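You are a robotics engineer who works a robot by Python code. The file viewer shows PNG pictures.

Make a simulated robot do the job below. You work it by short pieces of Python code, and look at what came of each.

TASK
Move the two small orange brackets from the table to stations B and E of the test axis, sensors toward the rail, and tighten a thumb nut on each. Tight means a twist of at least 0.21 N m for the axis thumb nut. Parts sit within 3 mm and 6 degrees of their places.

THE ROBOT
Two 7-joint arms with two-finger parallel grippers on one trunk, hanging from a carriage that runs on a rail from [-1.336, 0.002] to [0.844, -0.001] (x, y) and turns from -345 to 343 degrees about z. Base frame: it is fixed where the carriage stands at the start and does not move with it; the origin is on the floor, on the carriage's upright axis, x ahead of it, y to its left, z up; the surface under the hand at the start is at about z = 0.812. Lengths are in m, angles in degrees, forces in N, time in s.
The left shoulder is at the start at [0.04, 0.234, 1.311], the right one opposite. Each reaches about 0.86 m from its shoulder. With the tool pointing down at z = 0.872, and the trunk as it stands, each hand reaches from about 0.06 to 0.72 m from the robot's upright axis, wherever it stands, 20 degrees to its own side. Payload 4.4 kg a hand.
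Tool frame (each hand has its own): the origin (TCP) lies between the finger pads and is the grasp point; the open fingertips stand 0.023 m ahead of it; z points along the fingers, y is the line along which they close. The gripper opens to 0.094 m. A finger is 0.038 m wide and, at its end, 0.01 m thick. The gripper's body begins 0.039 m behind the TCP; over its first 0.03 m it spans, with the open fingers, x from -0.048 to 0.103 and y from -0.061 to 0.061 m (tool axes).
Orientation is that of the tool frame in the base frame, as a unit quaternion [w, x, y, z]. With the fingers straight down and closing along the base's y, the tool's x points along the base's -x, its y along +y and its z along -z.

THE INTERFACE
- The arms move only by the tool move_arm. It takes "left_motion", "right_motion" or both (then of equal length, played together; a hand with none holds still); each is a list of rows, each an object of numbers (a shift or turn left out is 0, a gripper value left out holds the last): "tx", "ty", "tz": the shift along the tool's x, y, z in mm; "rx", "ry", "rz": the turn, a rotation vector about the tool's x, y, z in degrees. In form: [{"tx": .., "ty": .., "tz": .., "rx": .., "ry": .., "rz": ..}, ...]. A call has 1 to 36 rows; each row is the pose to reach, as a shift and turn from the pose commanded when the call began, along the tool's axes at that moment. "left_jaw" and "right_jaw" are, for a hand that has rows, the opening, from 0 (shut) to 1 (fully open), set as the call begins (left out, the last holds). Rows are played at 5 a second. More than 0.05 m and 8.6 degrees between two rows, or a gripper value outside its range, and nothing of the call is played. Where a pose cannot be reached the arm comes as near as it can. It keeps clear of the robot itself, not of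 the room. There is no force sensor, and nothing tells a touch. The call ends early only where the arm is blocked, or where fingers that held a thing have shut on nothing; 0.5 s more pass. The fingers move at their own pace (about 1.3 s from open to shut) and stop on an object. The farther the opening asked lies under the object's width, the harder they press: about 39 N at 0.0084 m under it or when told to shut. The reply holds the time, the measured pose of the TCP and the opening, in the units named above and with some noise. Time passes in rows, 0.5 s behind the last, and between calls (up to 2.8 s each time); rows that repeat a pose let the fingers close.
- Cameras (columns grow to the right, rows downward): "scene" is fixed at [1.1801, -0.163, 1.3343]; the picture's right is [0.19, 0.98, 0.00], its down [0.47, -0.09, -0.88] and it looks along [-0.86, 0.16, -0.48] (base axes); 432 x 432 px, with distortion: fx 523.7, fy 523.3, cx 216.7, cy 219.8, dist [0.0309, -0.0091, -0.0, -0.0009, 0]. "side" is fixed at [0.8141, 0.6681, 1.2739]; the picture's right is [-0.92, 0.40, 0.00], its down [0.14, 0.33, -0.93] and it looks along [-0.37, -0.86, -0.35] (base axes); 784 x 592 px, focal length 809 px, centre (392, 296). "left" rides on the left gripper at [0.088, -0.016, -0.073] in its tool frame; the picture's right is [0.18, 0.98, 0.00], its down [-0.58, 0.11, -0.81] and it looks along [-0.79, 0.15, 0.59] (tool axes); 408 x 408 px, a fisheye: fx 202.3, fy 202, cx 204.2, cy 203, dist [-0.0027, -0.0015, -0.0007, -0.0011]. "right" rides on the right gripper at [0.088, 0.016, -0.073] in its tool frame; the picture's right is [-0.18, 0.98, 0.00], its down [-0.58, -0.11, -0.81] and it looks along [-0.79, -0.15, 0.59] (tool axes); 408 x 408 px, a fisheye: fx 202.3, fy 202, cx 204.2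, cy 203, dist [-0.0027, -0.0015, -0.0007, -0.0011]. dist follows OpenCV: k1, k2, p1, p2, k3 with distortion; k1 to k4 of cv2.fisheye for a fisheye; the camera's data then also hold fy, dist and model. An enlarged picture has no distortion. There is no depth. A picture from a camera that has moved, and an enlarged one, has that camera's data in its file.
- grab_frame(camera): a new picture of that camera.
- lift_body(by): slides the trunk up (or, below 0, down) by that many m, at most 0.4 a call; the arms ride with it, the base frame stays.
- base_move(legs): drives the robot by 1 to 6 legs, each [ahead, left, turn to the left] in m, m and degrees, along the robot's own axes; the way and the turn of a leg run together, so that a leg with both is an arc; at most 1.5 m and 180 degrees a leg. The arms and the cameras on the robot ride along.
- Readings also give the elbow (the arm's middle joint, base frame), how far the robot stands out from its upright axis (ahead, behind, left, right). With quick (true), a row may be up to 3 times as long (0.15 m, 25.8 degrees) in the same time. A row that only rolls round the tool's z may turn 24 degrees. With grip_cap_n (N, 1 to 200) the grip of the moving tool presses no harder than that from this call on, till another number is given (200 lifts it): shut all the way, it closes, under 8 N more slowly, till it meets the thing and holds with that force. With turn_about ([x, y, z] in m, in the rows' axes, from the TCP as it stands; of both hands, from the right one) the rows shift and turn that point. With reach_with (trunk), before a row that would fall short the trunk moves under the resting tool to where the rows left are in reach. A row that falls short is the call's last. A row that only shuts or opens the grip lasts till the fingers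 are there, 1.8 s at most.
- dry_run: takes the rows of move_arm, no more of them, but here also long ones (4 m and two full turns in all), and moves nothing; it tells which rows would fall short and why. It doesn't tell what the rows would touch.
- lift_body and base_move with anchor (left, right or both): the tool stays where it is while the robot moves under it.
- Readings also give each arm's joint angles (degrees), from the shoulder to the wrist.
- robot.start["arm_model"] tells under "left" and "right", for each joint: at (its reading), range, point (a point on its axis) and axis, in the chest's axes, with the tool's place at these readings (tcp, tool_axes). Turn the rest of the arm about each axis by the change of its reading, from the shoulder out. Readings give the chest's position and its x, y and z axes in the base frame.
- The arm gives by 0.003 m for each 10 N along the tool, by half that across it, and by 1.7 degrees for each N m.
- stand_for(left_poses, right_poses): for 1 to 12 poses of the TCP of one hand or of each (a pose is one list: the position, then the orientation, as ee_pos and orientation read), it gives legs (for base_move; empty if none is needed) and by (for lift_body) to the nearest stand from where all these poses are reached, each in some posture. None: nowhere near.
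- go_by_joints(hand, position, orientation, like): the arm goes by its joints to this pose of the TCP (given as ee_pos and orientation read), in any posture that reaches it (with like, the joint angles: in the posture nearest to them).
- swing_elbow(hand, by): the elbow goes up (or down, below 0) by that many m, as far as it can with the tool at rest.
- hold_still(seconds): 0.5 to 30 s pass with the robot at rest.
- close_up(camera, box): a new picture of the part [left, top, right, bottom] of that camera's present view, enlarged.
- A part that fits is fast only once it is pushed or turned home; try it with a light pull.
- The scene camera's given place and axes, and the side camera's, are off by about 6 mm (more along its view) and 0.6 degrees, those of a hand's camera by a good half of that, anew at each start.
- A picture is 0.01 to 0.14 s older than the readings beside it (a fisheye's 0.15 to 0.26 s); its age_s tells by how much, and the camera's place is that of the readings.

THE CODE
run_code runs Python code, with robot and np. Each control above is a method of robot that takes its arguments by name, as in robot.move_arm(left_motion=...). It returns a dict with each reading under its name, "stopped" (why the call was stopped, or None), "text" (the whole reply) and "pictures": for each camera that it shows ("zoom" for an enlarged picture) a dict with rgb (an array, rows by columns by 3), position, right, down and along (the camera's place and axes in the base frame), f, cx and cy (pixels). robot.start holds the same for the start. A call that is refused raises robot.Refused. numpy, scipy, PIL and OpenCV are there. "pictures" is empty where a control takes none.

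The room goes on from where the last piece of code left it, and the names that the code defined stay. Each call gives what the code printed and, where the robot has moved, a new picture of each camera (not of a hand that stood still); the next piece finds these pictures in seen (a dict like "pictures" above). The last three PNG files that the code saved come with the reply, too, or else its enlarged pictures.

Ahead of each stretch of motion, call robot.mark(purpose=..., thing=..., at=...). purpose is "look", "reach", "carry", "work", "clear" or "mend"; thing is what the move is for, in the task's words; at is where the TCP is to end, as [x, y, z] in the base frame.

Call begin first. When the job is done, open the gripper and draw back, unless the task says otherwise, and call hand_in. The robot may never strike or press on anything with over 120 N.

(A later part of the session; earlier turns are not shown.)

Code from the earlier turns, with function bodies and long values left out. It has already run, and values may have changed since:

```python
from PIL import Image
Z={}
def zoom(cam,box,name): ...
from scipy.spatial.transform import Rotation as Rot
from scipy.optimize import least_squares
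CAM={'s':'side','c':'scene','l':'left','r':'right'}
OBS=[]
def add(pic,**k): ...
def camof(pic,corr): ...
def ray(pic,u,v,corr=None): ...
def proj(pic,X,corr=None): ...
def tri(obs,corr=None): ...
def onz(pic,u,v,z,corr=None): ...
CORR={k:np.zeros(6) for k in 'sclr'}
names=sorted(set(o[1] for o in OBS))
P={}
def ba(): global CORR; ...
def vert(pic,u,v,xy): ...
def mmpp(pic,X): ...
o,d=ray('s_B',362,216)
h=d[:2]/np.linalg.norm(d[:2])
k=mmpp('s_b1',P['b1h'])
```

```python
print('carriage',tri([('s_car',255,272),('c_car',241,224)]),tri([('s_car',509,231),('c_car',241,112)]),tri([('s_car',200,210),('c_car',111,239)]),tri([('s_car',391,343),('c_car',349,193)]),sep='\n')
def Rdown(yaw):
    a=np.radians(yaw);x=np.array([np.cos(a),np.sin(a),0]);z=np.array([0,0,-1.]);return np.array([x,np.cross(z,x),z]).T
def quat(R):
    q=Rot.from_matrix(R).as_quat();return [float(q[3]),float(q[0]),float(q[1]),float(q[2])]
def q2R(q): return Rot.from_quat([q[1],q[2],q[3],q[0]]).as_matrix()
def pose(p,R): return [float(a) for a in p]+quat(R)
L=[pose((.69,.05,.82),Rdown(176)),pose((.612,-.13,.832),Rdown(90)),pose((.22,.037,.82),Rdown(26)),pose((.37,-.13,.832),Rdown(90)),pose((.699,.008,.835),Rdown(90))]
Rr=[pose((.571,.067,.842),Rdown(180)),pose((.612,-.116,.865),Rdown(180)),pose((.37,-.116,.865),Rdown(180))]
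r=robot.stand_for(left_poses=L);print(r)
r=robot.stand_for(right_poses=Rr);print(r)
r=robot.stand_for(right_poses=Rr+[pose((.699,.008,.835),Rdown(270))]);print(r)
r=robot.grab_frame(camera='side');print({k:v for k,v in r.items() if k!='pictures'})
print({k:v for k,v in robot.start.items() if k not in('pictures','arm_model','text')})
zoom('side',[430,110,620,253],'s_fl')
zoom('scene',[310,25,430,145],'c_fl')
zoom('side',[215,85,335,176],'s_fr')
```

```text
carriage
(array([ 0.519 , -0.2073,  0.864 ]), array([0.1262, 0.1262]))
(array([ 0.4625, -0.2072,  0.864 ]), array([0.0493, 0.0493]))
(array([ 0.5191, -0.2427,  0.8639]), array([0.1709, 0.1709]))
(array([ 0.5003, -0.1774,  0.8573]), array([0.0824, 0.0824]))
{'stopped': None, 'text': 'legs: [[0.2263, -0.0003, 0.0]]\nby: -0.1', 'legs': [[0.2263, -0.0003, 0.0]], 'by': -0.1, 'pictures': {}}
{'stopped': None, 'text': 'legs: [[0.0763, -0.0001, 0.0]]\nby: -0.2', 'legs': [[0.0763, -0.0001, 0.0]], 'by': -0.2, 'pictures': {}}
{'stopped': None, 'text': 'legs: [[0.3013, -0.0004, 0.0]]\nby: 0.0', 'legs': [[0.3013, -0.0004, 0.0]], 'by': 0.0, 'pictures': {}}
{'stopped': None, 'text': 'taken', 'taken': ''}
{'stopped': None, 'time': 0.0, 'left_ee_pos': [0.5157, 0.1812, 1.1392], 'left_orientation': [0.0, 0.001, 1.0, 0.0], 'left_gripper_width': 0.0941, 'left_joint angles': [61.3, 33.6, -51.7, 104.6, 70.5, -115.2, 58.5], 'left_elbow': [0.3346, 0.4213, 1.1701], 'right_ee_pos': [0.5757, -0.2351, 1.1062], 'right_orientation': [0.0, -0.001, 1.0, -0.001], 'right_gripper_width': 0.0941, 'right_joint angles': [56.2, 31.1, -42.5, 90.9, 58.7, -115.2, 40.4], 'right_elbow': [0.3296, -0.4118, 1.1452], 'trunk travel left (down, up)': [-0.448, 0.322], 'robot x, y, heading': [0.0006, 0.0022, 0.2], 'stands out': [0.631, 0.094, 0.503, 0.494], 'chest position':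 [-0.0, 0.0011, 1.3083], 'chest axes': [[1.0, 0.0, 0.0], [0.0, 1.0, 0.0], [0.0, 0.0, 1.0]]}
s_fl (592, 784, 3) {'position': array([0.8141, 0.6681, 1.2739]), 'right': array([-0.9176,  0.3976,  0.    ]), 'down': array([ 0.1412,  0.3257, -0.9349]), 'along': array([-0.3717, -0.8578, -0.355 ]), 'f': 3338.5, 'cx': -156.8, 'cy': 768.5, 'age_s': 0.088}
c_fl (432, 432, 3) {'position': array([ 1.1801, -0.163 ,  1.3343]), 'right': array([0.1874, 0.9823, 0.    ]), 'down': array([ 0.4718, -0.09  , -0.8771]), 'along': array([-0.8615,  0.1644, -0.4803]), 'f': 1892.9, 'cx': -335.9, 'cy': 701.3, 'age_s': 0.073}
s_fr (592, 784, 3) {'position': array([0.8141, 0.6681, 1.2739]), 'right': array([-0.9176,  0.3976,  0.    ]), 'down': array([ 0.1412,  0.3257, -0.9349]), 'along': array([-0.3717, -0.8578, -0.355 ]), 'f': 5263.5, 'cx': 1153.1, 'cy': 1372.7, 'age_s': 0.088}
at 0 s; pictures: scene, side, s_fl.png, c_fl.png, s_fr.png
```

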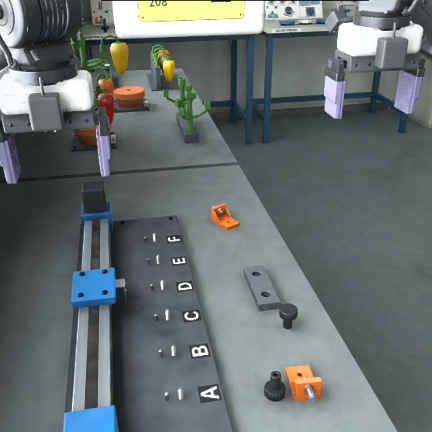

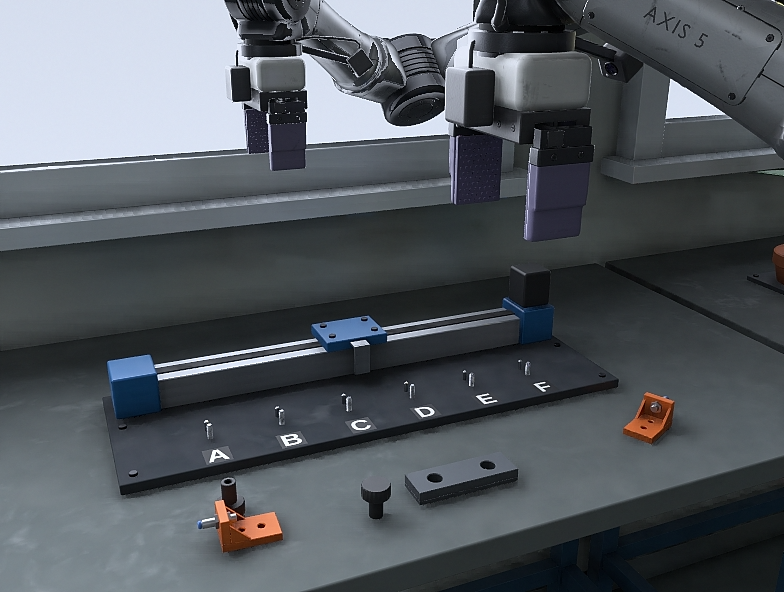

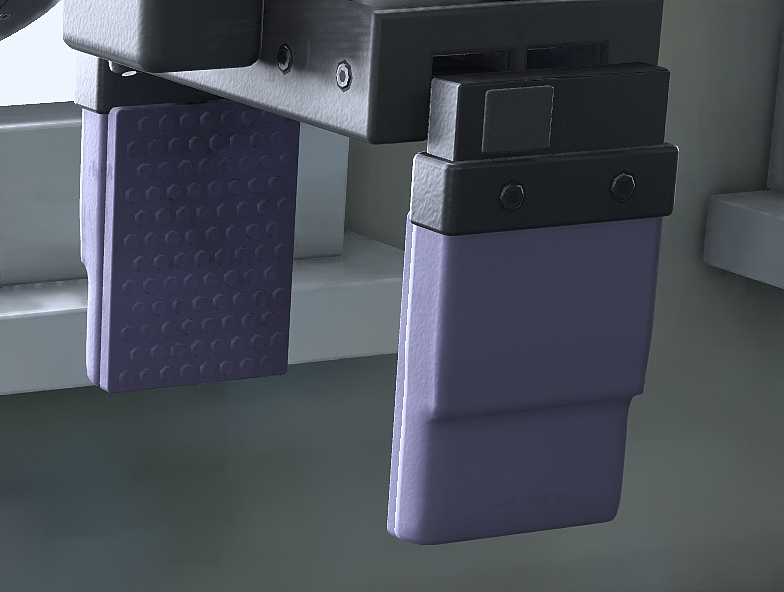

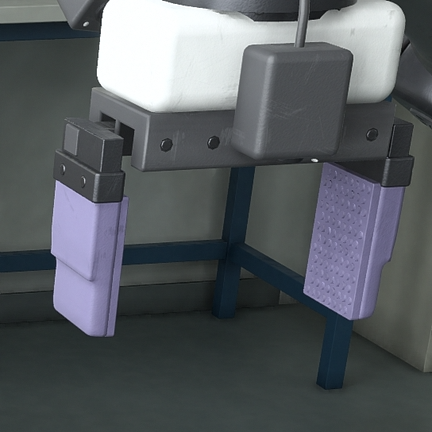

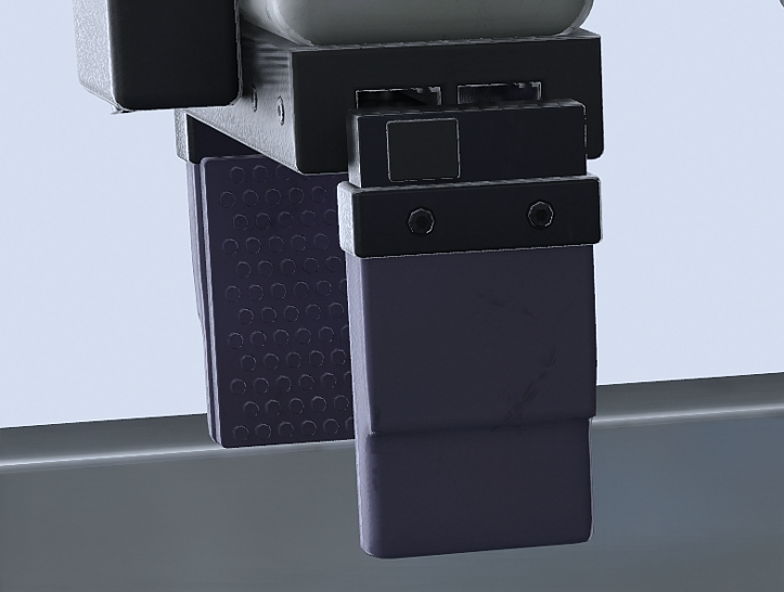

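```python
import cv2
S=robot.start
def tcp(r,h): return np.array(r[h+'_ee_pos']),q2R(r[h+'_orientation'])
def boxedges(lo,hi):
    c=np.array([[x,y,z] for x in(lo[0],hi[0]) for y in(lo[1],hi[1]) for z in(lo[2],hi[2])])
    return [c[[i,j]] for i in range(8) for j in range(i) if bin(i^j).count('1')==1]
def fingers(p,R,w):
    E=[]
    for s in(1,-1): E+=boxedges((-.019,s*w/2,-.03),(.019,s*(w/2+.01),.023))
    return [e@R.T+p for e in E]
def draw(pic,lines,name=None,col=(0,255,0),sc=1,pts=[]):
    im=np.ascontiguousarray(Z[pic]['rgb']).copy()
    if sc!=1: im=cv2.resize(im,None,fx=sc,fy=sc,interpolation=cv2.INTER_CUBIC)
    for l in lines:
        uv=(proj(pic,l)*sc-.5)*16
        cv2.polylines(im,[uv.astype(np.int32)],False,col,1,cv2.LINE_AA,4)
    for X in pts:
        uv=(proj(pic,X)*sc-.5)*16;cv2.circle(im,tuple(int(a) for a in uv),32,(255,0,0),-1,cv2.LINE_AA,4)
    Image.fromarray(im).save((name or 'o_'+pic)+'.png')
for pic,h in(('s_fl','left'),('c_fl','left'),('s_fr','right')):
    draw(pic,fingers(*tcp(S,h),.0941),sc=2 if pic[0]=='c' else 1)
p,R=tcp(S,'left')
X,e=tri([('s_fl',344,75),('c_fl',372,134)]);print((X-p)@R,e)
```

```text
[-0.0226  0.0417 -0.0486] [0.217 0.217]
at 0 s; pictures: o_s_fl.png, o_c_fl.png, o_s_fr.png
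```

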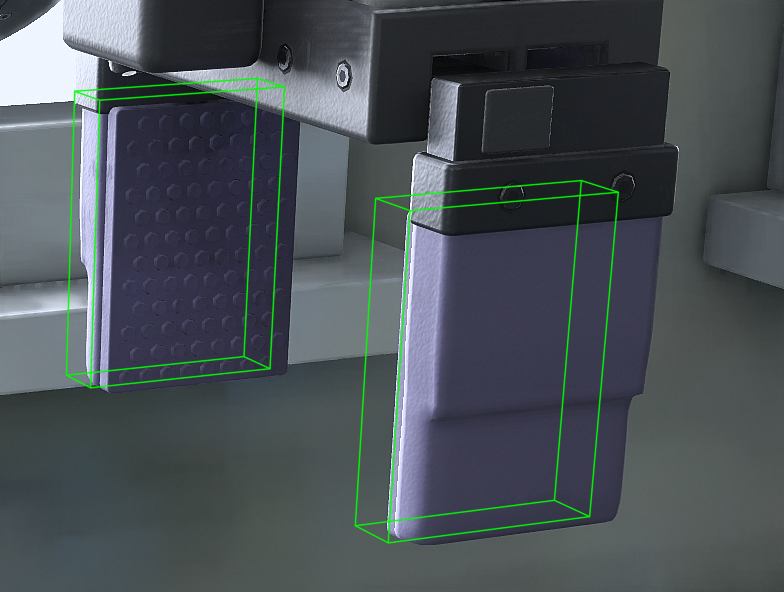

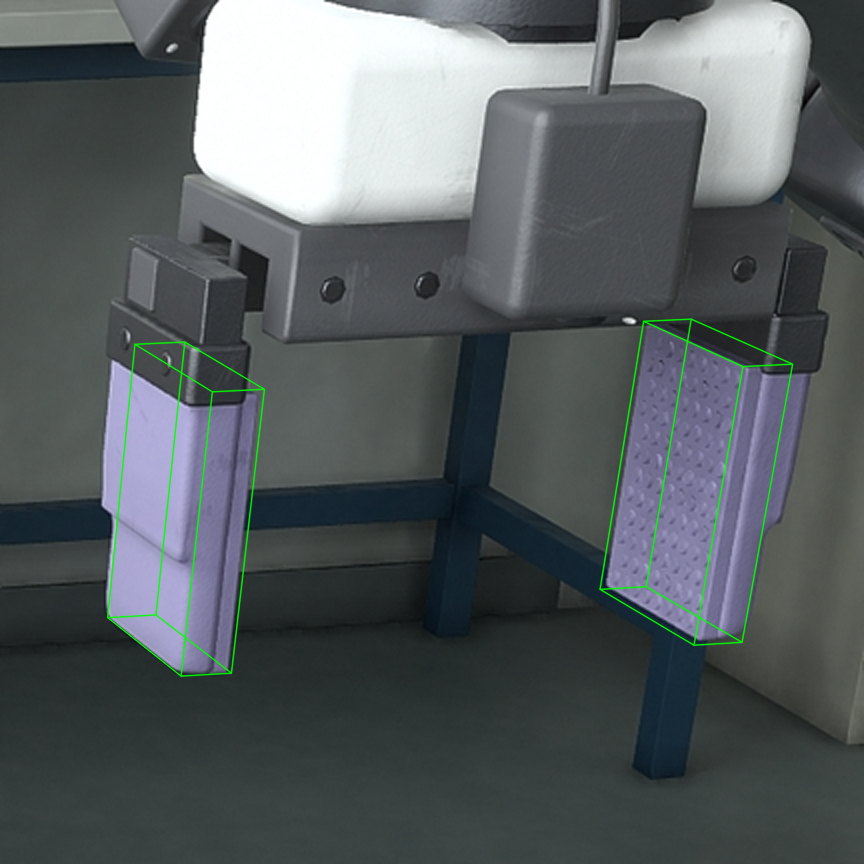

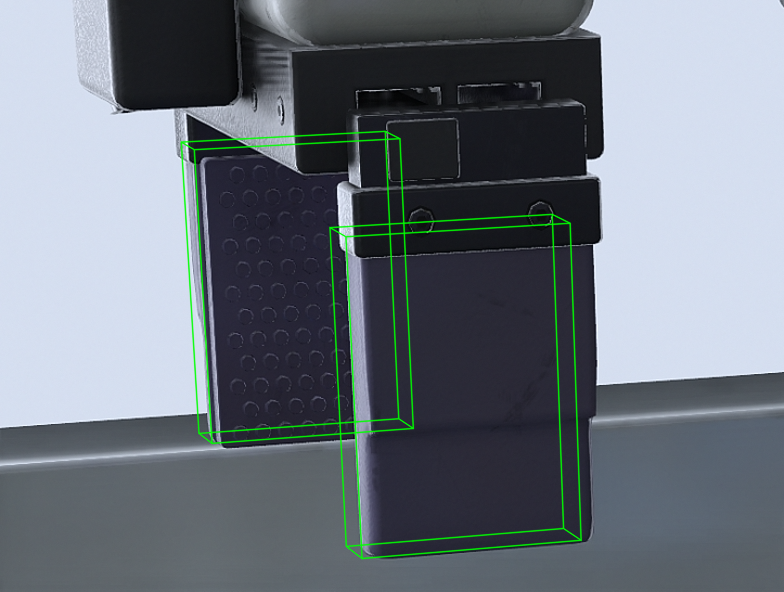

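```python
def zoom(cam,box,name,save=True):
    r=robot.close_up(camera=cam,box=[int(round(b)) for b in box])
    p=r['pictures']['zoom'];Z[name]=p
    if save:
        im=Image.fromarray(p['rgb'])
        im.save(name+'.png')
    return p
def up(name,sc=2):
    p=Z[name];q=dict(p);q['rgb']=cv2.resize(np.ascontiguousarray(p['rgb']),None,fx=sc,fy=sc,interpolation=cv2.INTER_CUBIC)
    for k in('f','cx','cy'):q[k]=p[k]*sc
    Z[name]=q;Image.fromarray(q['rgb']).save(name+'.png')
zoom('scene',[0,75,115,190],'c_fr');up('c_fr')
zoom('left',[65,75,355,365],'l_body');up('l_body')
zoom('right',[65,75,355,365],'r_body');up('r_body')
```

```text
at 0 s; pictures: c_fr.png, l_body.png, r_body.png
```

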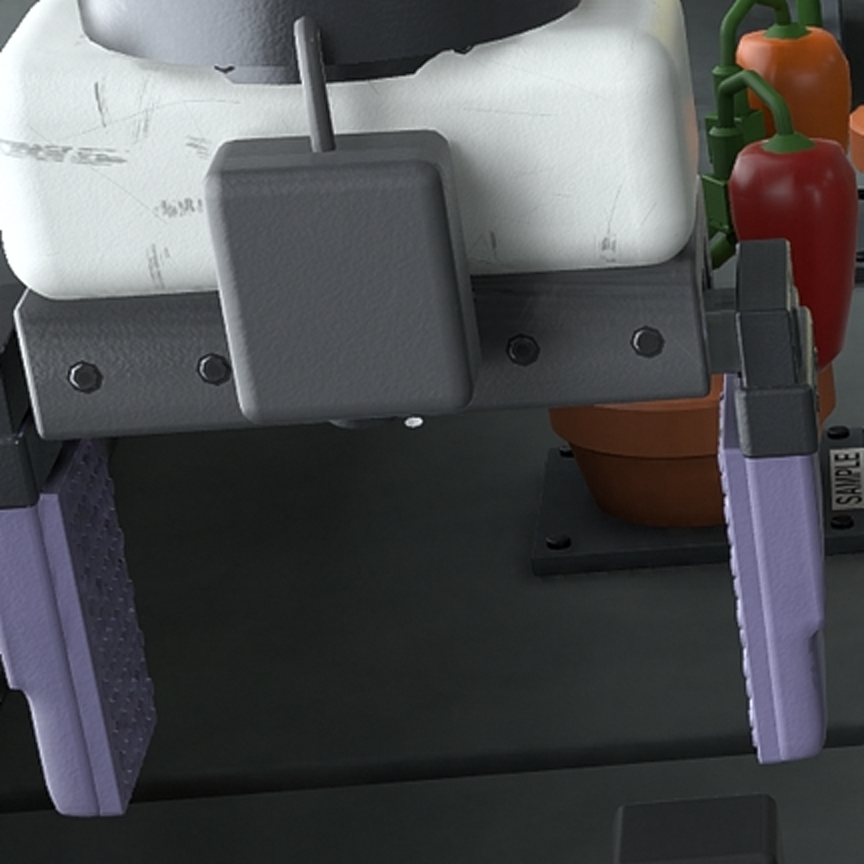

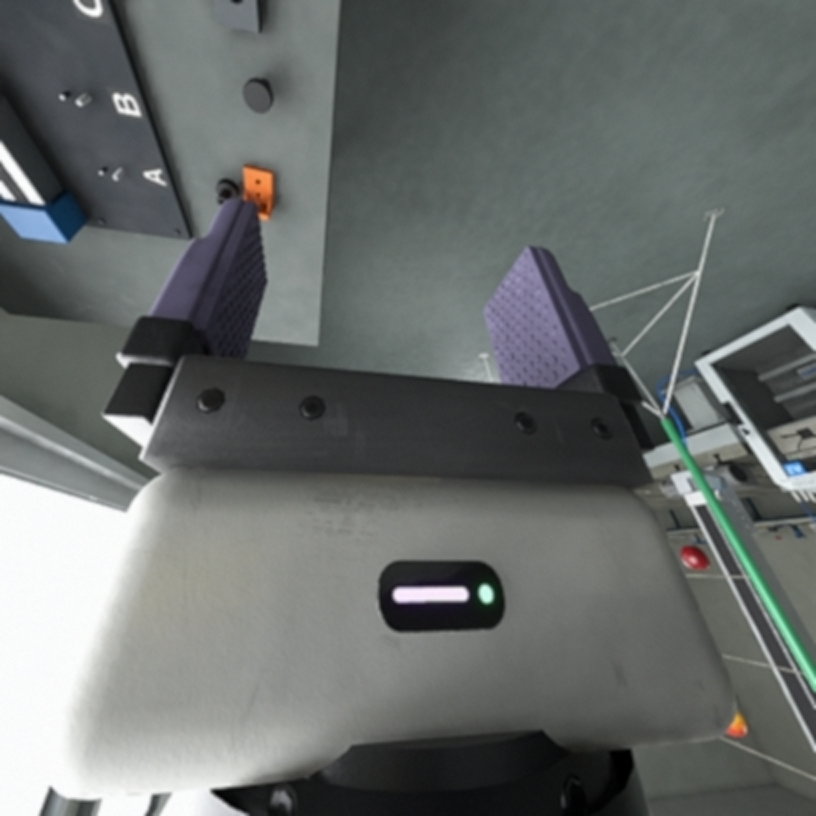

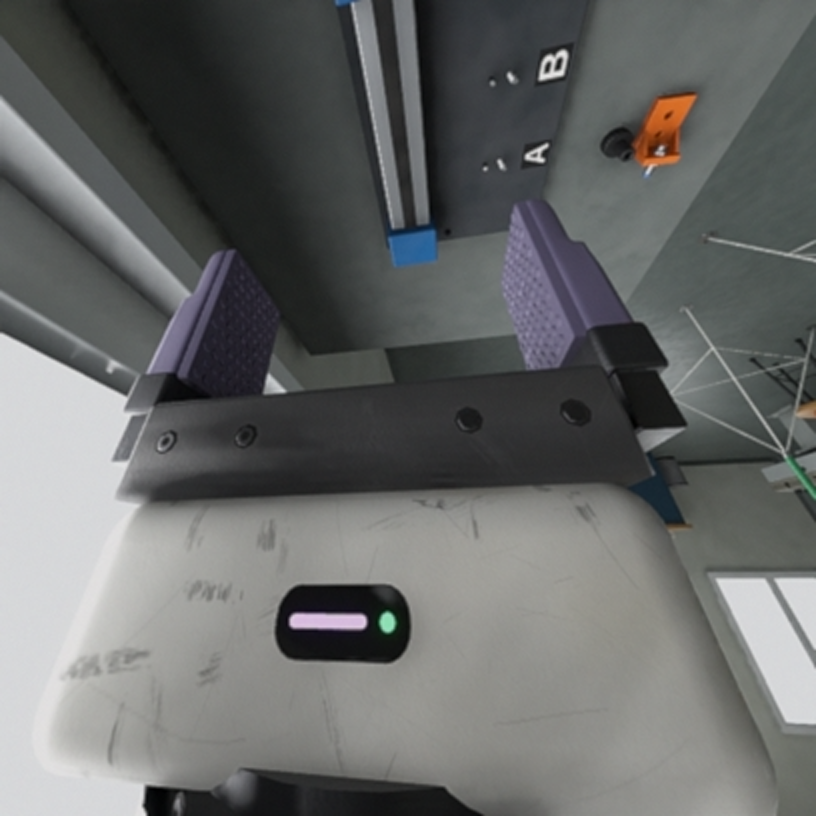

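```python
MNT={'left':np.array([.088,-.016,-.073]),'right':np.array([.088,.016,-.073])}
def Rcam(p):
    R=np.array([p['right'],p['down'],p['along']]).T;U,_,Vt=np.linalg.svd(R);return U@Vt
RM={}
for h,s in(('left',1),('right',-1)):
    M=np.array([[.1834*s,.983,0],[-.58155,.1085*s,-.80625],[-.79255,.1479*s,.5916]]).T;U,_,Vt=np.linalg.svd(M);RM[h]=U@Vt
def toolcam(p,h):
    R=Rcam(p)@RM[h].T;return p['position']-R@MNT[h],R
SN={}
for h in('left','right'):
    a=toolcam(S['pictures'][h],h);print(a[0],S[h+'_ee_pos'])
    SN[h[0]+'0']=((a[0]+np.array(S[h+'_ee_pos']))/2,a[1],.0941)
TOBS=[]
def addt(pic,sn,L):
    for n,uv in L: TOBS.append((pic,sn,n,uv[0],uv[1]))
# landmarks: ('f',sx,sy) finger screw ; ('b',sx,k) body screw k=-2,-1,1,2
addt('s_fl','l0',[(('f',-1,1),(511,196)),(('f',1,1),(623,187)),(('b',-1,2),(344,75)),(('b',-1,1),(285,57))])
addt('c_fl','l0',[(('b',-1,-2),(166.3,144.7)),(('b',-1,-1),(213.3,142.3)),(('b',-1,2),(372,134.3)),(('f',1,-1),(62.5,169)),(('f',-1,-1),(82.5,182))])
addt('s_fr','r0',[(('f',-1,1),(421,221)),(('f',1,1),(540,214)),(('b',-1,2),(281,110)),(('b',-1,1),(254,100))])
addt('c_fr','r0',[(('b',-1,-2),(85,377)),(('b',-1,-1),(213,369)),(('b',-1,1),(522,350)),(('b',-1,2),(647,342))])
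addt('l_body',None,[(('b',1,-2),(210,400)),(('b',1,-1),(312,407.5)),(('b',1,1),(526,423)),(('b',1,2),(602,428))])
addt('r_body',None,[(('b',1,-2),(166,441)),(('b',1,-1),(245,436)),(('b',1,1),(468.5,420)),(('b',1,2),(575.5,412.5))])
LM=np.array([.010,.016,-.031,.0245,.042,.023,-.049])
def lm(n,w,L=None):
    L=LM if L is None else L
    if n[0]=='f':return np.array([n[1]*L[0],n[2]*(w/2+L[1]),L[2]])
    return np.array([n[1]*L[3],np.sign(n[2])*(L[4] if abs(n[2])==2 else L[5]),L[6]])
DS={}
def ba(show=True):
    global CORR,LM
    names=sorted(set(o[1] for o in OBS));sn=sorted(set(o[1] for o in TOBS if o[1]))
    for n in names:
        if n not in P:P[n]=tri([(o[0],o[2],o[3]) for o in OBS if o[1]==n])[0]
    x0=np.concatenate([CORR[k] for k in 'sclr']+[LM]+[P[n] for n in names]+[np.zeros(3) for s in sn])
    def un(x):
        j=31+3*len(names)
        return {k:x[6*i:6*i+6] for i,k in enumerate('sclr')},x[24:31],{n:x[31+3*i:34+3*i] for i,n in enumerate(names)},{s:x[j+3*i:j+3*i+3] for i,s in enumerate(sn)}
    def res(x,lab=None):
        c,L,Q,D=un(x);r=[]
        for pic,n,u,v in OBS:
            e=(proj(pic,Q[n],c)-[u,v]);r+=list(e/SIG.get(pic,0.8))
            if lab is not None:lab.append((pic,n,e))
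        for pic,s,n,u,v in TOBS:
            if s: p,R,w=SN[s];p=p+D[s]
            else: p,R=toolcam(Z[pic],CAM[pic[0]]);w=.094
            e=proj(pic,p+R@lm(n,w,L),c)-[u,v];r+=list(e/1.2)
            if lab is not None:lab.append((pic,n,e))
        for k in 'sclr':
            s=1 if k in 'sc' else .55
            r+=list(c[k][:3]/(np.array([.0035,.0035,.006])*s))+list(c[k][3:]/(np.radians(.35)*s))
        for a in 'sp':
            zs=np.array([Q[a+k][2] for k in 'ABCDEF']);r+=list((zs-zs.mean())/.0001)
        zs=np.array([Q[k][2] for k in ['b1h','b1g','b2h','b2g']]);r+=list((zs-zs.mean())/.0001)
        for s in sn:r+=list(D[s]/.0005)
        return np.array(r)
    s=least_squares(res,x0,x_scale=.001)
    CORR,LM,Q,D=un(s.x);P.update(Q);DS.update(D)
    lab=[];res(s.x,lab)
    print('cost',s.cost,len(s.fun));print(CORR);print('LM',LM);print(D)
    for l in lab:
        if np.abs(l[2]).max()>2:print('  big',l)
    sd=np.sqrt(np.diag(np.linalg.inv(s.jac.T@s.jac)));sq=un(sd)[2]
    if show:
        for n in names:print(n,P[n],sq[n]*1000)
SIG={}
ba()
for pic,h in(('s_fl','l0'),('c_fr','r0'),('l_body','l0')):
    p,R,w=SN[h]
    draw(pic,fingers(p+DS[h] if pic[0]!='l' else toolcam(Z[pic],'left')[0],R,w))
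```

```text
[0.5164 0.1816 1.1376] [0.5157, 0.1812, 1.1392]
[ 0.5769 -0.2337  1.106 ] [0.5757, -0.2351, 1.1062]
cost 73.90504027724336 238
{'s': array([-0.0012,  0.001 ,  0.0052, -0.0046, -0.0057, -0.0067]), 'c': array([ 0.0054, -0.    ,  0.0018,  0.0044, -0.0042,  0.0015]), 'l': array([-0.0047,  0.002 ,  0.0022,  0.001 ,  0.0028,  0.    ]), 'r': array([ 0.0011,  0.0003,  0.0041,  0.0021, -0.0008,  0.0096])}
LM [ 0.01    0.0153 -0.0341  0.0263  0.0394  0.0217 -0.0495]
{'l0': array([-0.    ,  0.0002, -0.0007]), 'r0': array([ 0.0001, -0.0004, -0.0012])}
  big ('r_AB', 'sB', array([-1.1898,  2.1054]))
  big ('r_CD', 'sD', array([ 3.9232, -4.2902]))
  big ('s_fr', ('b', -1, 1), array([ 0.0373, -2.8549]))
b1L [0.6642 0.0336 0.8072] [0.4532 0.465  1.4625]
b1R [0.6661 0.0676 0.8073] [0.4608 0.4761 1.4626]
b1g [0.699  0.0485 0.8076] [0.4783 0.4798 1.4649]
b1h [0.681  0.0496 0.8076] [0.463  0.4496 1.4614]
b2L [0.2619 0.0343 0.8072] [0.7511 0.6734 1.4771]
b2Lb [0.2618 0.0344 0.8   ] [0.756  0.6776 1.4817]
b2R [0.2471 0.0648 0.8075] [0.7847 0.6915 1.4786]
b2Rb [0.247  0.065  0.8003] [0.7896 0.6955 1.4832]
b2g [0.2236 0.0343 0.8075] [0.8122 0.7008 1.4644]
b2h [0.24   0.0424 0.8076] [0.7825 0.6817 1.4644]
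n1 [0.7008 0.0084 0.8345] [0.4652 0.45   1.4479]
n2 [0.5741 0.0657 0.8347] [0.405  0.4155 1.4469]
pA [ 0.6946 -0.1329  0.8232] [0.4764 0.4497 1.4605]
pB [ 0.6147 -0.133   0.8232] [0.4345 0.4305 1.46  ]
pC [ 0.5347 -0.1332  0.8232] [0.4408 0.4563 1.461 ]
pD [ 0.4547 -0.1332  0.8232] [0.478  0.4861 1.4613]
pE [ 0.3746 -0.1335  0.8232] [0.5763 0.571  1.4621]
pF [ 0.2949 -0.1336  0.8232] [0.6985 0.6548 1.4626]
sA [ 0.6947 -0.1148  0.8283] [0.4693 0.4405 1.4554]
sB [ 0.6146 -0.1149  0.8283] [0.4255 0.4201 1.4548]
sC [ 0.5348 -0.1151  0.8283] [0.4309 0.4442 1.4559]
sD [ 0.455  -0.1154  0.8283] [0.4684 0.4743 1.4562]
sE [ 0.3748 -0.1153  0.8283] [0.5657 0.5586 1.457 ]
sF [ 0.2949 -0.1156  0.8283] [0.6888 0.6428 1.4575]
at 0 s; pictures: o_s_fl.png, o_c_fr.png, o_l_body.png
```

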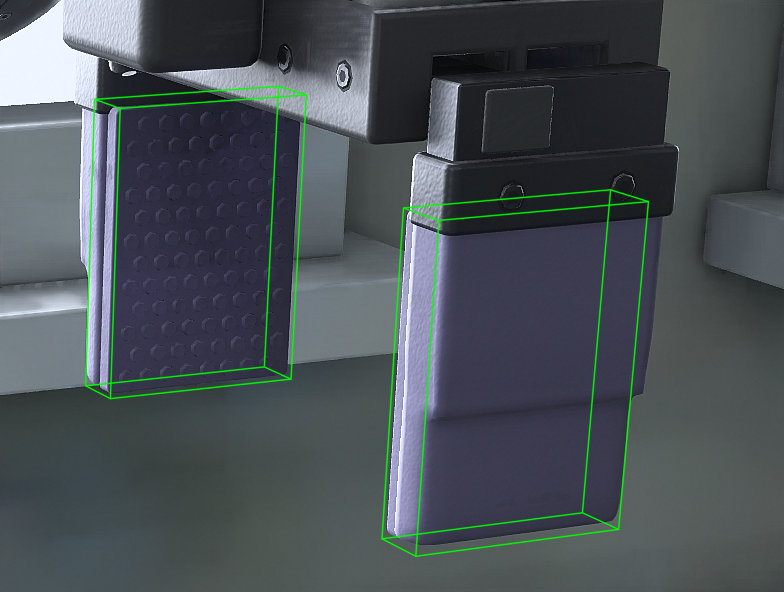

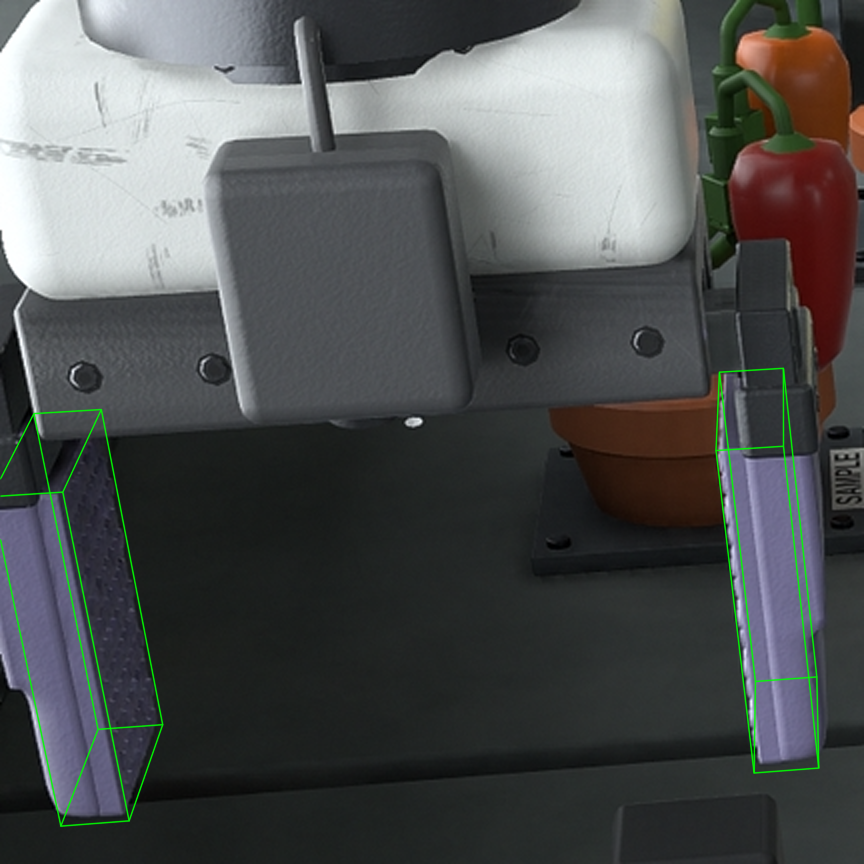

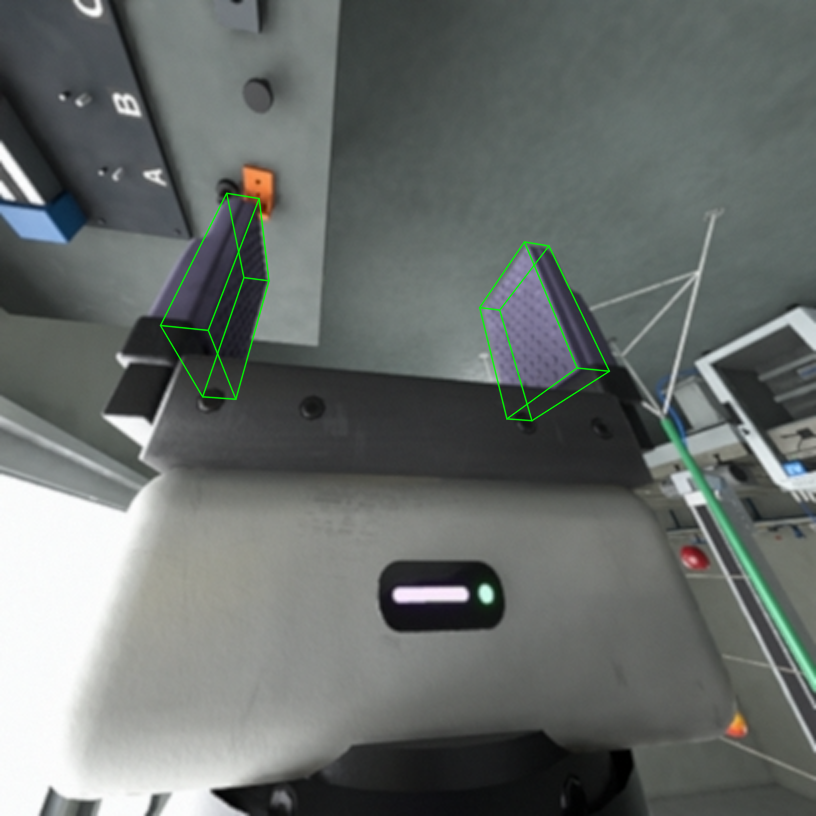

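```python
OBS[:]=[o for o in OBS if not(o[0] in('r_CD','l_pl') and o[1] in('sD','pD'))]
SIG.update(r_AB=1.2,l_AB=1.2)
ba(False)
for n in('sB','pB','sE','pE','n1','n2','b1h','b1g','b2h','b2g'):print(n,P[n])
AM=S['arm_model']
def fk(h,q,chest):
    m=AM[h];R=np.eye(3);t=np.zeros(3);pts=[]
    for i in range(7):
        a=np.array(m['axis'][i]);a=a/np.linalg.norm(a);c=np.array(m['point'][i])
        pts.append(R@c+t+chest)
        Ri=Rot.from_rotvec(a*np.radians(q[i]-m['at'][i])).as_matrix()
        t=t+R@(c-Ri@c);R=R@Ri
    return R@np.array(m['tcp'])+t+chest,R@np.array(m['tool_axes']).T,np.array(pts)
def ik(h,p,R,chest,q0,w=1e-4):
    lo,hi=np.array(AM[h]['range']).T;q0=np.clip(q0,lo+.01,hi-.01)
    def f(q):
        a,B,_=fk(h,q,chest);return np.r_[(a-p)*10,Rot.from_matrix(B@R.T).as_rotvec()*3,(q-q0)*w]
    s=least_squares(f,q0,bounds=(lo,hi));return s.x,np.abs(s.fun[:6]).max()
from scipy.spatial.transform import Slerp
def follow(h,q,chest,poses,n=8):
    for nm,p,R in poses:
        p0,R0,_=fk(h,q,chest);sl=Slerp([0,1],Rot.from_matrix([R0,R]));worst=0
        for t in np.linspace(0,1,n+1)[1:]:
            q,e=ik(h,p0+(np.array(p)-p0)*t,sl(t).as_matrix(),chest,q);worst=max(worst,e)
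        print(h,nm,q.round(0),'err %.3f'%worst,'elbow',fk(h,q,chest)[2][3].round(3))
    return q
def Rzx(z,x):
    z=np.array(z,float);z/=np.linalg.norm(z);x=np.array(x,float);x-=z*(x@z);x/=np.linalg.norm(x);return np.array([x,np.cross(z,x),z]).T
qL=np.array(S['left_joint angles']);qR=np.array(S['right_joint angles'])
ch=np.array([0,0,1.311])
q=follow('left',qL,ch,[('b2 hover',(.223,.034,.88),Rdown(26)),('b2',(.223,.034,.825),Rdown(26)),('E',(.375,-.133,.837),Rdown(90))])
ch=np.array([0.24,0,1.311])
q=follow('left',qL,ch,[('b1',(.70,.048,.825),Rdown(176)),('B',(.615,-.133,.837),Rdown(90)),('n1',(.70,.008,.84),Rdown(135)),('ho',(.65,0,1.05),Rzx((0,-1,0),(-1,0,0)))])
q=follow('right',qR,ch,[('n2',(.574,.066,.848),Rdown(200)),('E',(.375,-.115,.875),Rdown(180)),('ho',(.65,-.05,1.05),Rzx((0,1,0),(0,0,1))),('B',(.615,-.115,.875),Rdown(180))])
```

```text
cost 25.220730371744217 230
{'s': array([-0.0016,  0.0013,  0.0053, -0.0029, -0.0053, -0.0054]), 'c': array([ 0.0047, -0.0009,  0.0017,  0.0042, -0.0038,  0.0036]), 'l': array([-0.0045,  0.002 ,  0.0023,  0.0008,  0.0004, -0.0011]), 'r': array([ 0.0009,  0.0001,  0.0044, -0.0011,  0.0009,  0.0063])}
LM [ 0.01    0.0153 -0.0341  0.0263  0.0394  0.0216 -0.0496]
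{'l0': array([ 0.0001,  0.0001, -0.0004]), 'r0': array([-0.0001, -0.0005, -0.    ])}
  big ('s_fr', ('b', -1, 1), array([-0.0045, -2.1825]))
sB [ 0.6146 -0.1156  0.8295]
pB [ 0.6146 -0.1337  0.8244]
sE [ 0.3749 -0.1157  0.8295]
pE [ 0.3747 -0.1338  0.8244]
n1 [0.7007 0.0075 0.8354]
n2 [0.5741 0.065  0.8355]
b1h [0.681  0.0487 0.8084]
b1g [0.699  0.0475 0.8084]
b2h [0.2402 0.0421 0.8084]
b2g [0.2239 0.0339 0.8084]
left b2 hover [  49.   23. -105.  125.   41.  -89.  -46.] err 0.000 elbow [0.303 0.35  1.069]
left b2 [  45.   22. -108.  117.   37.  -83.  -49.] err 0.000 elbow [0.288 0.348 1.052]
left E [ 42.  -3. -83.  77.  41. -87. -11.] err 0.000 elbow [0.292 0.181 1.037]
left b1 [ 40.  17. -71.  84.  43. -85.  57.] err 0.000 elbow [0.523 0.318 1.037]
left B [ 49.  -3. -93.  77.  50. -82.  -5.] err 0.000 elbow [0.561 0.182 1.067]
left n1 [ 47.  14. -80.  83.  49. -83.  23.] err 0.000 elbow [0.556 0.295 1.063]
left ho [ 16.  23. -36. 109. 105. -50.  22.] err 0.000 elbow [0.404 0.366 0.982]
right n2 [ 30.   6. -74.  96.  31. -98.  56.] err 0.000 elbow [ 0.478 -0.246  0.992]
right E [   6.   37.  -77.  138.   15. -102.   82.] err 0.000 elbow [ 0.323 -0.435  0.996]
right ho [  9.  18. -20. 110. 102. -65. 113.] err 0.000 elbow [ 0.364 -0.343  0.961]
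right B [ 32.  32. -66. 111.  42. -95.  67.] err 0.000 elbow [ 0.466 -0.406  1.033]
at 0 s; pictures: none, as the robot has not moved
```

```python
Z['s_0']=S['pictures']['side'];Z['c_0']=S['pictures']['scene']
print('table back edge',onz('s_0',0,350,.8),onz('s_0',600,263,.8),'front',onz('s_0',400,566,.8),onz('s_0',780,462,.8))
print('motor top',tri([('s_0',530,270),('c_0',93,186)]),'blue end',tri([('s_0',131,366),('c_0',90,424)]))
# sill edge: line along x seen by side and right cameras
def yz(a,b):
    A=[];B=[]
    for o,d in(ray(*a),ray(*b)):
        n=np.array([d[2],-d[1]]);A.append(n);B.append(n@o[1:])
    return np.linalg.solve(A,B)
for s in(222,250):
    for rr in((0,95),(0,170),(0,240)):print(s,rr,yz(('s_0',0,s),('r_body',)+rr))
CMD={h:[np.array(SN[h[0]+'0'][0]),Rdown(180)] for h in('left','right')}
LOG=[]
def rowsof(h,poses):
    p0,R0=CMD[h];out=[]
    for p,R in poses:
        t=(np.array(p)-p0)@R0*1000;r=np.degrees(Rot.from_matrix(R0.T@R).as_rotvec())
        out.append(dict(tx=float(t[0]),ty=float(t[1]),tz=float(t[2]),rx=float(r[0]),ry=float(r[1]),rz=float(r[2])))
    return out
def path(h,way,v=.035,w=7.5,n=None,blend=.04,start=None):
    """smooth path through way [(p,R),..] with rounded corners and eased ends"""
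    K=[tuple(start or CMD[h])]+[(np.array(p,float),R) for p,R in way]
    c=[0]
    for a,b in zip(K,K[1:]):c.append(c[-1]+max(np.linalg.norm(a[0]-b[0])/v,np.degrees(Rot.from_matrix(a[1].T@b[1]).magnitude())/w,1e-3))
    c=np.array(c);T=c[-1];sl=Slerp(c,Rot.from_matrix([k[1] for k in K]));PP=np.array([k[0] for k in K])
    n=n or int(np.ceil(T+1.6))
    wt=np.ones(n)
    if n>=4:wt[0]=.55;wt[-1]=.3;wt[-2]=.7
    elif n>=2:wt[-1]=.5
    s=np.cumsum(wt)/wt.sum()*T;out=[]
    for t in s:
        b=min(blend/v,t,T-t);ts=np.clip(t+np.linspace(-b,b,9),0,T)
        out.append((np.array([np.interp(ts,c,PP[:,i]).mean() for i in range(3)]),sl(ts).mean().as_matrix()))
    return out
def report(r,hs):
    print('t',r.get('time'),'stopped',r['stopped'],'chest',r['chest position'])
    for h in hs:
        p,R=tcp(r,h);c=CMD[h]
        s='%s cmd %s read-cmd %s rot %s w %.4f q %s'%(h,c[0],((p-c[0])*1000).round(1),np.degrees(Rot.from_matrix(R@c[1].T).as_rotvec()).round(2),r[h+'_gripper_width'],r[h+'_joint angles'])
        if h in r['pictures']:
            p,R=toolcam(r['pictures'][h],h);s+='\n    cam-cmd %s rot %s'%(((p-c[0])*1000).round(1),np.degrees(Rot.from_matrix(R@c[1].T).as_rotvec()).round(2))
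        print(s)
def go(left=None,right=None,dry=False,**k):
    global LAST
    a={}
    if left:a['left_motion']=rowsof('left',left)
    if right:a['right_motion']=rowsof('right',right)
    if dry: print(robot.dry_run(**a)['text']);return
    r=robot.move_arm(**a,**k);LAST=r;hs=[]
    for h,ps in(('left',left),('right',right)):
        if ps:CMD[h]=[np.array(ps[-1][0]),ps[-1][1]];hs.append(h)
    LOG.append((r,{h:[CMD[h][0].copy(),CMD[h][1].copy()] for h in CMD}))
    report(r,hs)
    if r['stopped']:print(r['text'])
    return r
def yawof(v):return np.degrees(np.arctan2(v[1],v[0]))
print('b2 yaw',yawof(P['b2h']-P['b2g']),yawof(P['b2R']-P['b2L'])-90,yawof((P['b2R']+P['b2L'])/2-P['b2g']))
print('b1 yaw',yawof(P['b1h']-P['b1g']),yawof(P['b1R']-P['b1L'])+90,yawof((P['b1R']+P['b1L'])/2-P['b1g']))
g2=P['b2g'].copy()
pl=path('left',[((g2[0]+.005,g2[1]+.002,.91),Rdown(30)),((g2[0],g2[1],.872),Rdown(26.2))]);print(len(pl))
go(left=pl,dry=True)
```

```text
table back edge [ 0.9127 -0.4828  0.8   ] [-0.0848 -0.4762  0.8   ] front [0.5819 0.1395 0.8   ] [0.1439 0.1447 0.8   ]
motor top (array([ 0.2303, -0.2237,  0.91  ]), array([0.8291, 0.8291])) blue end (array([ 0.7604, -0.223 ,  0.8633]), array([0.1827, 0.1827]))
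222 (0, 95) [-0.3976  1.0014]
222 (0, 170) [-0.4541  0.9871]
222 (0, 240) [-0.5465  0.9636]
250 (0, 95) [-0.4486  0.9517]
250 (0, 170) [-0.5258  0.9296]
250 (0, 240) [-0.6574  0.8919]
b2 yaw 26.45608597552776 25.842246106389595 26.370245980358703
b1 yaw 176.22332826943637 176.73550065683997 176.26212145457353
23
every row is in reach
at 0 s; pictures: scene, side
```

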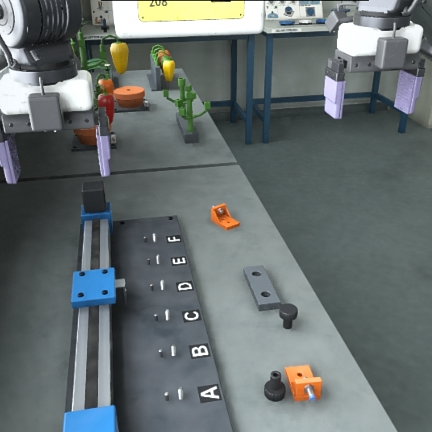

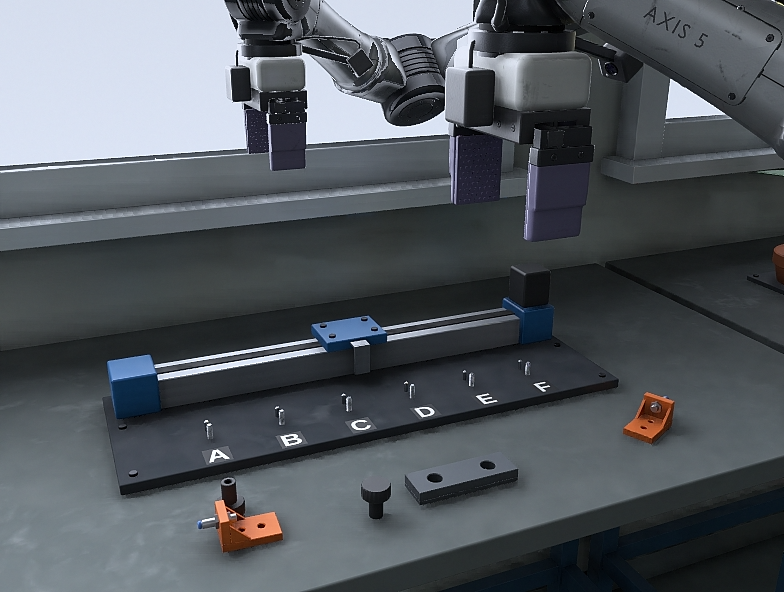

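```python
def mark(p,t,at):robot.mark(purpose=p,thing=t,at=[float(a) for a in at])
mark('reach','orange bracket for station E',(g2[0],g2[1],.826))
r=go(left=pl,left_jaw=.6)
def rawpx(cam,X):
    p=(LAST['pictures'].get(cam) if cam in('left','right') else None) or HP.get(cam) or S['pictures'][cam]
    HP[cam]=p
    R=Rcam(p);c=CORR[{'side':'s','scene':'c','left':'l','right':'r'}[cam]]
    q=(np.asarray(X)-p['position']-R@c[:3])@(R@Rot.from_rotvec(c[3:]).as_matrix())
    if cam in('left','right'):
        rr=np.hypot(q[0],q[1]);th=np.arctan2(rr,q[2]);xy=q[:2]/rr*th
    else:
        xy=q[:2]/q[2]
        if cam=='scene':xy=xy*(1+.0309*xy@xy)
    return np.array([p['cx'],p['cy']])+p['f']*xy
HP={}
def zat(name,X,size=None,sc=None):
    cam=CAM[name[0]];u,v=rawpx(cam,X);W,H={'side':(784,592),'scene':(432,432)}.get(cam,(408,408))
    w=size or W/6;h=w*H/W
    l=np.clip(u-w/2,0,W-w);t=np.clip(v-h/2,0,H-h)
    zoom(cam,[l,t,l+w,t+h],name)
    if cam!='side':up(name);SIG[name]=1.5
p=CMD['left'][0]
zat('s_1',p+[0,0,-.005],190);zat('c_1',p+[0,0,-.005],80);zat('l_1',P['b2h'],68)
```

```text
t 5.0 stopped None chest [-0.0001, 0.0012, 1.3082]
left cmd [0.2239 0.0339 0.872 ] read-cmd [0.7 0.4 0.9] rot [ 0.16 -0.2   0.04] w 0.0561 q [54.0, 20.8, -111.2, 123.8, 42.9, -84.6, -41.6]
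at 5 s; pictures: scene, left, side, s_1.png, c_1.png, l_1.png
```

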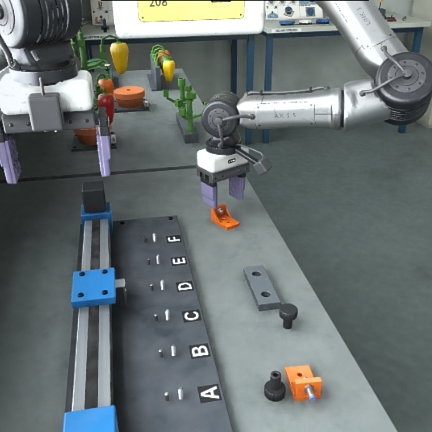

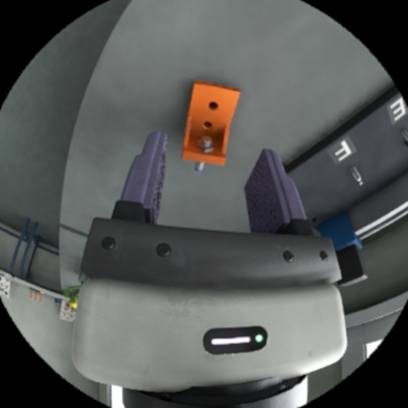

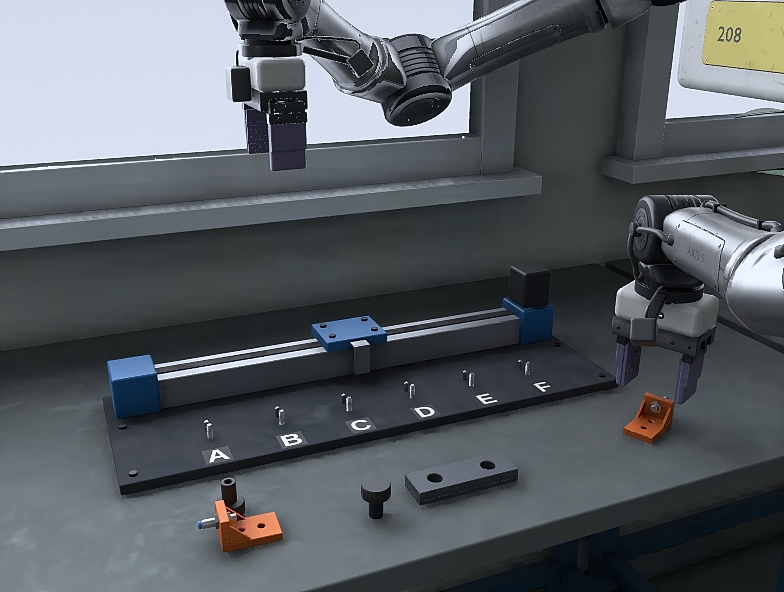

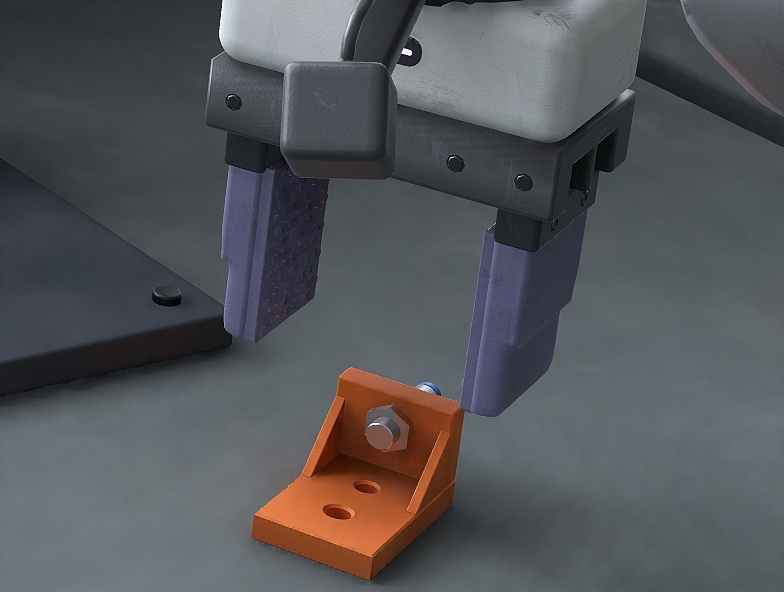

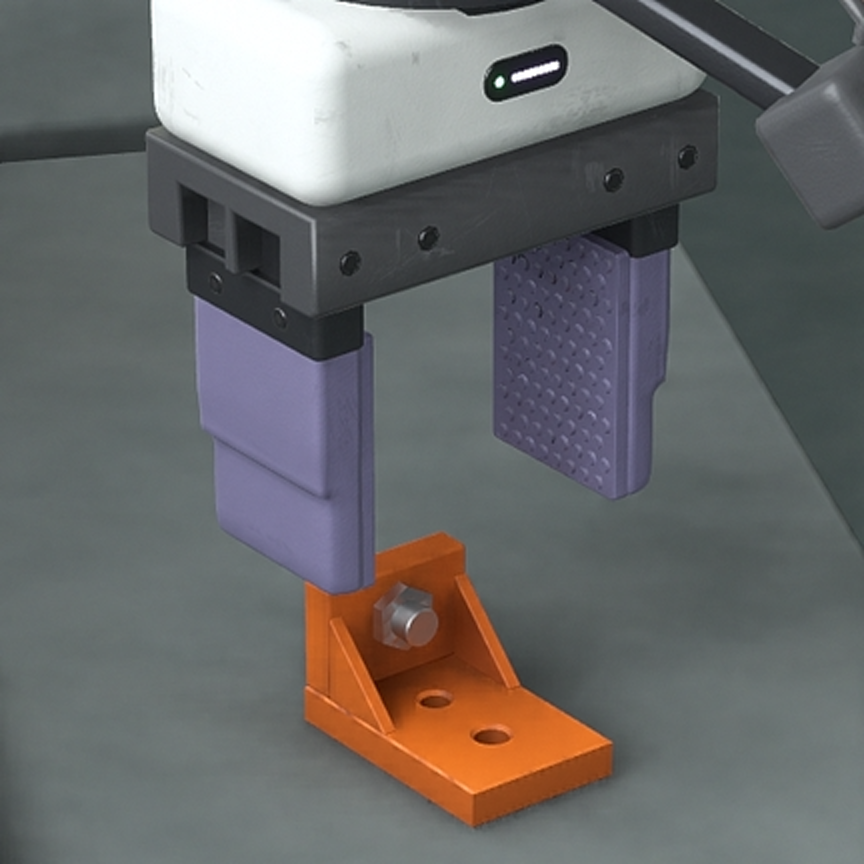

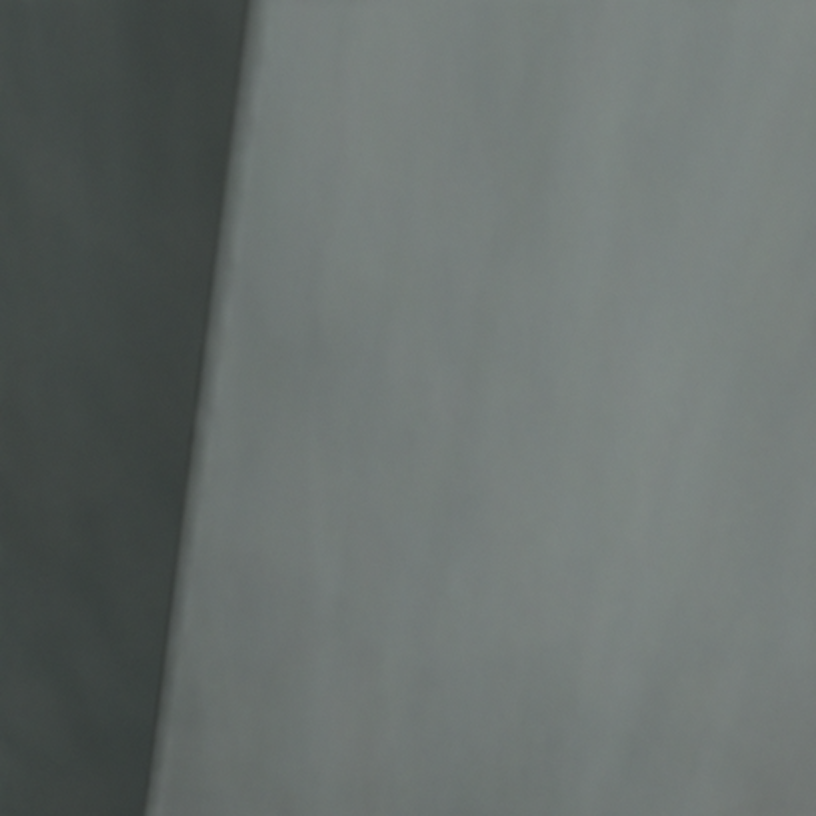

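```python
def campose(cam):
    r=robot.grab_frame(camera=cam);return r['pictures'][cam]
def rawpx(cam,X):
    p=campose(cam) if cam in('left','right') else S['pictures'][cam]
    R=Rcam(p);c=CORR[{'side':'s','scene':'c','left':'l','right':'r'}[cam]]
    q=(np.asarray(X)-p['position']-R@c[:3])@(R@Rot.from_rotvec(c[3:]).as_matrix())
    if cam in('left','right'):
        rr=np.hypot(q[0],q[1]);th=np.arctan2(rr,q[2]);xy=q[:2]/rr*th
    else:
        xy=q[:2]/q[2]
        if cam=='scene':xy=xy*(1+.0309*xy@xy)
    return np.array([p['cx'],p['cy']])+p['f']*xy
def now(h):return toolcam(campose(h),h)
def report(r,hs):
    print('t',r.get('time'),'stopped',r['stopped'],'chest',r['chest position'])
    for h in hs:
        p,R=tcp(r,h);c=CMD[h]
        s='%s cmd %s read-cmd %s rot %s w %.4f q %s el %s'%(h,c[0],((p-c[0])*1000).round(1),np.degrees(Rot.from_matrix(R@c[1].T).as_rotvec()).round(2),r[h+'_gripper_width'],r[h+'_joint angles'],r[h+'_elbow'])
        p,R=now(h);s+='\n    cam-cmd %s rot %s'%(((p-c[0])*1000).round(1),np.degrees(Rot.from_matrix(R@c[1].T).as_rotvec()).round(2))
        print(s)
report(r,['left'])
zat('l_1',P['b2g'],110)
zat('l_1F',P['sF'],68)
```

```text
t 5.0 stopped None chest [-0.0001, 0.0012, 1.3082]
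left cmd [0.2239 0.0339 0.872 ] read-cmd [0.7 0.4 0.9] rot [ 0.16 -0.2   0.04] w 0.0561 q [54.0, 20.8, -111.2, 123.8, 42.9, -84.6, -41.6] el [0.3261, 0.3407, 1.0873]
    cam-cmd [-0.3  0.8 -0.1] rot [ 0.21 -0.18 -0.03]
at 5 s; pictures: l_1.png, l_1F.png
```

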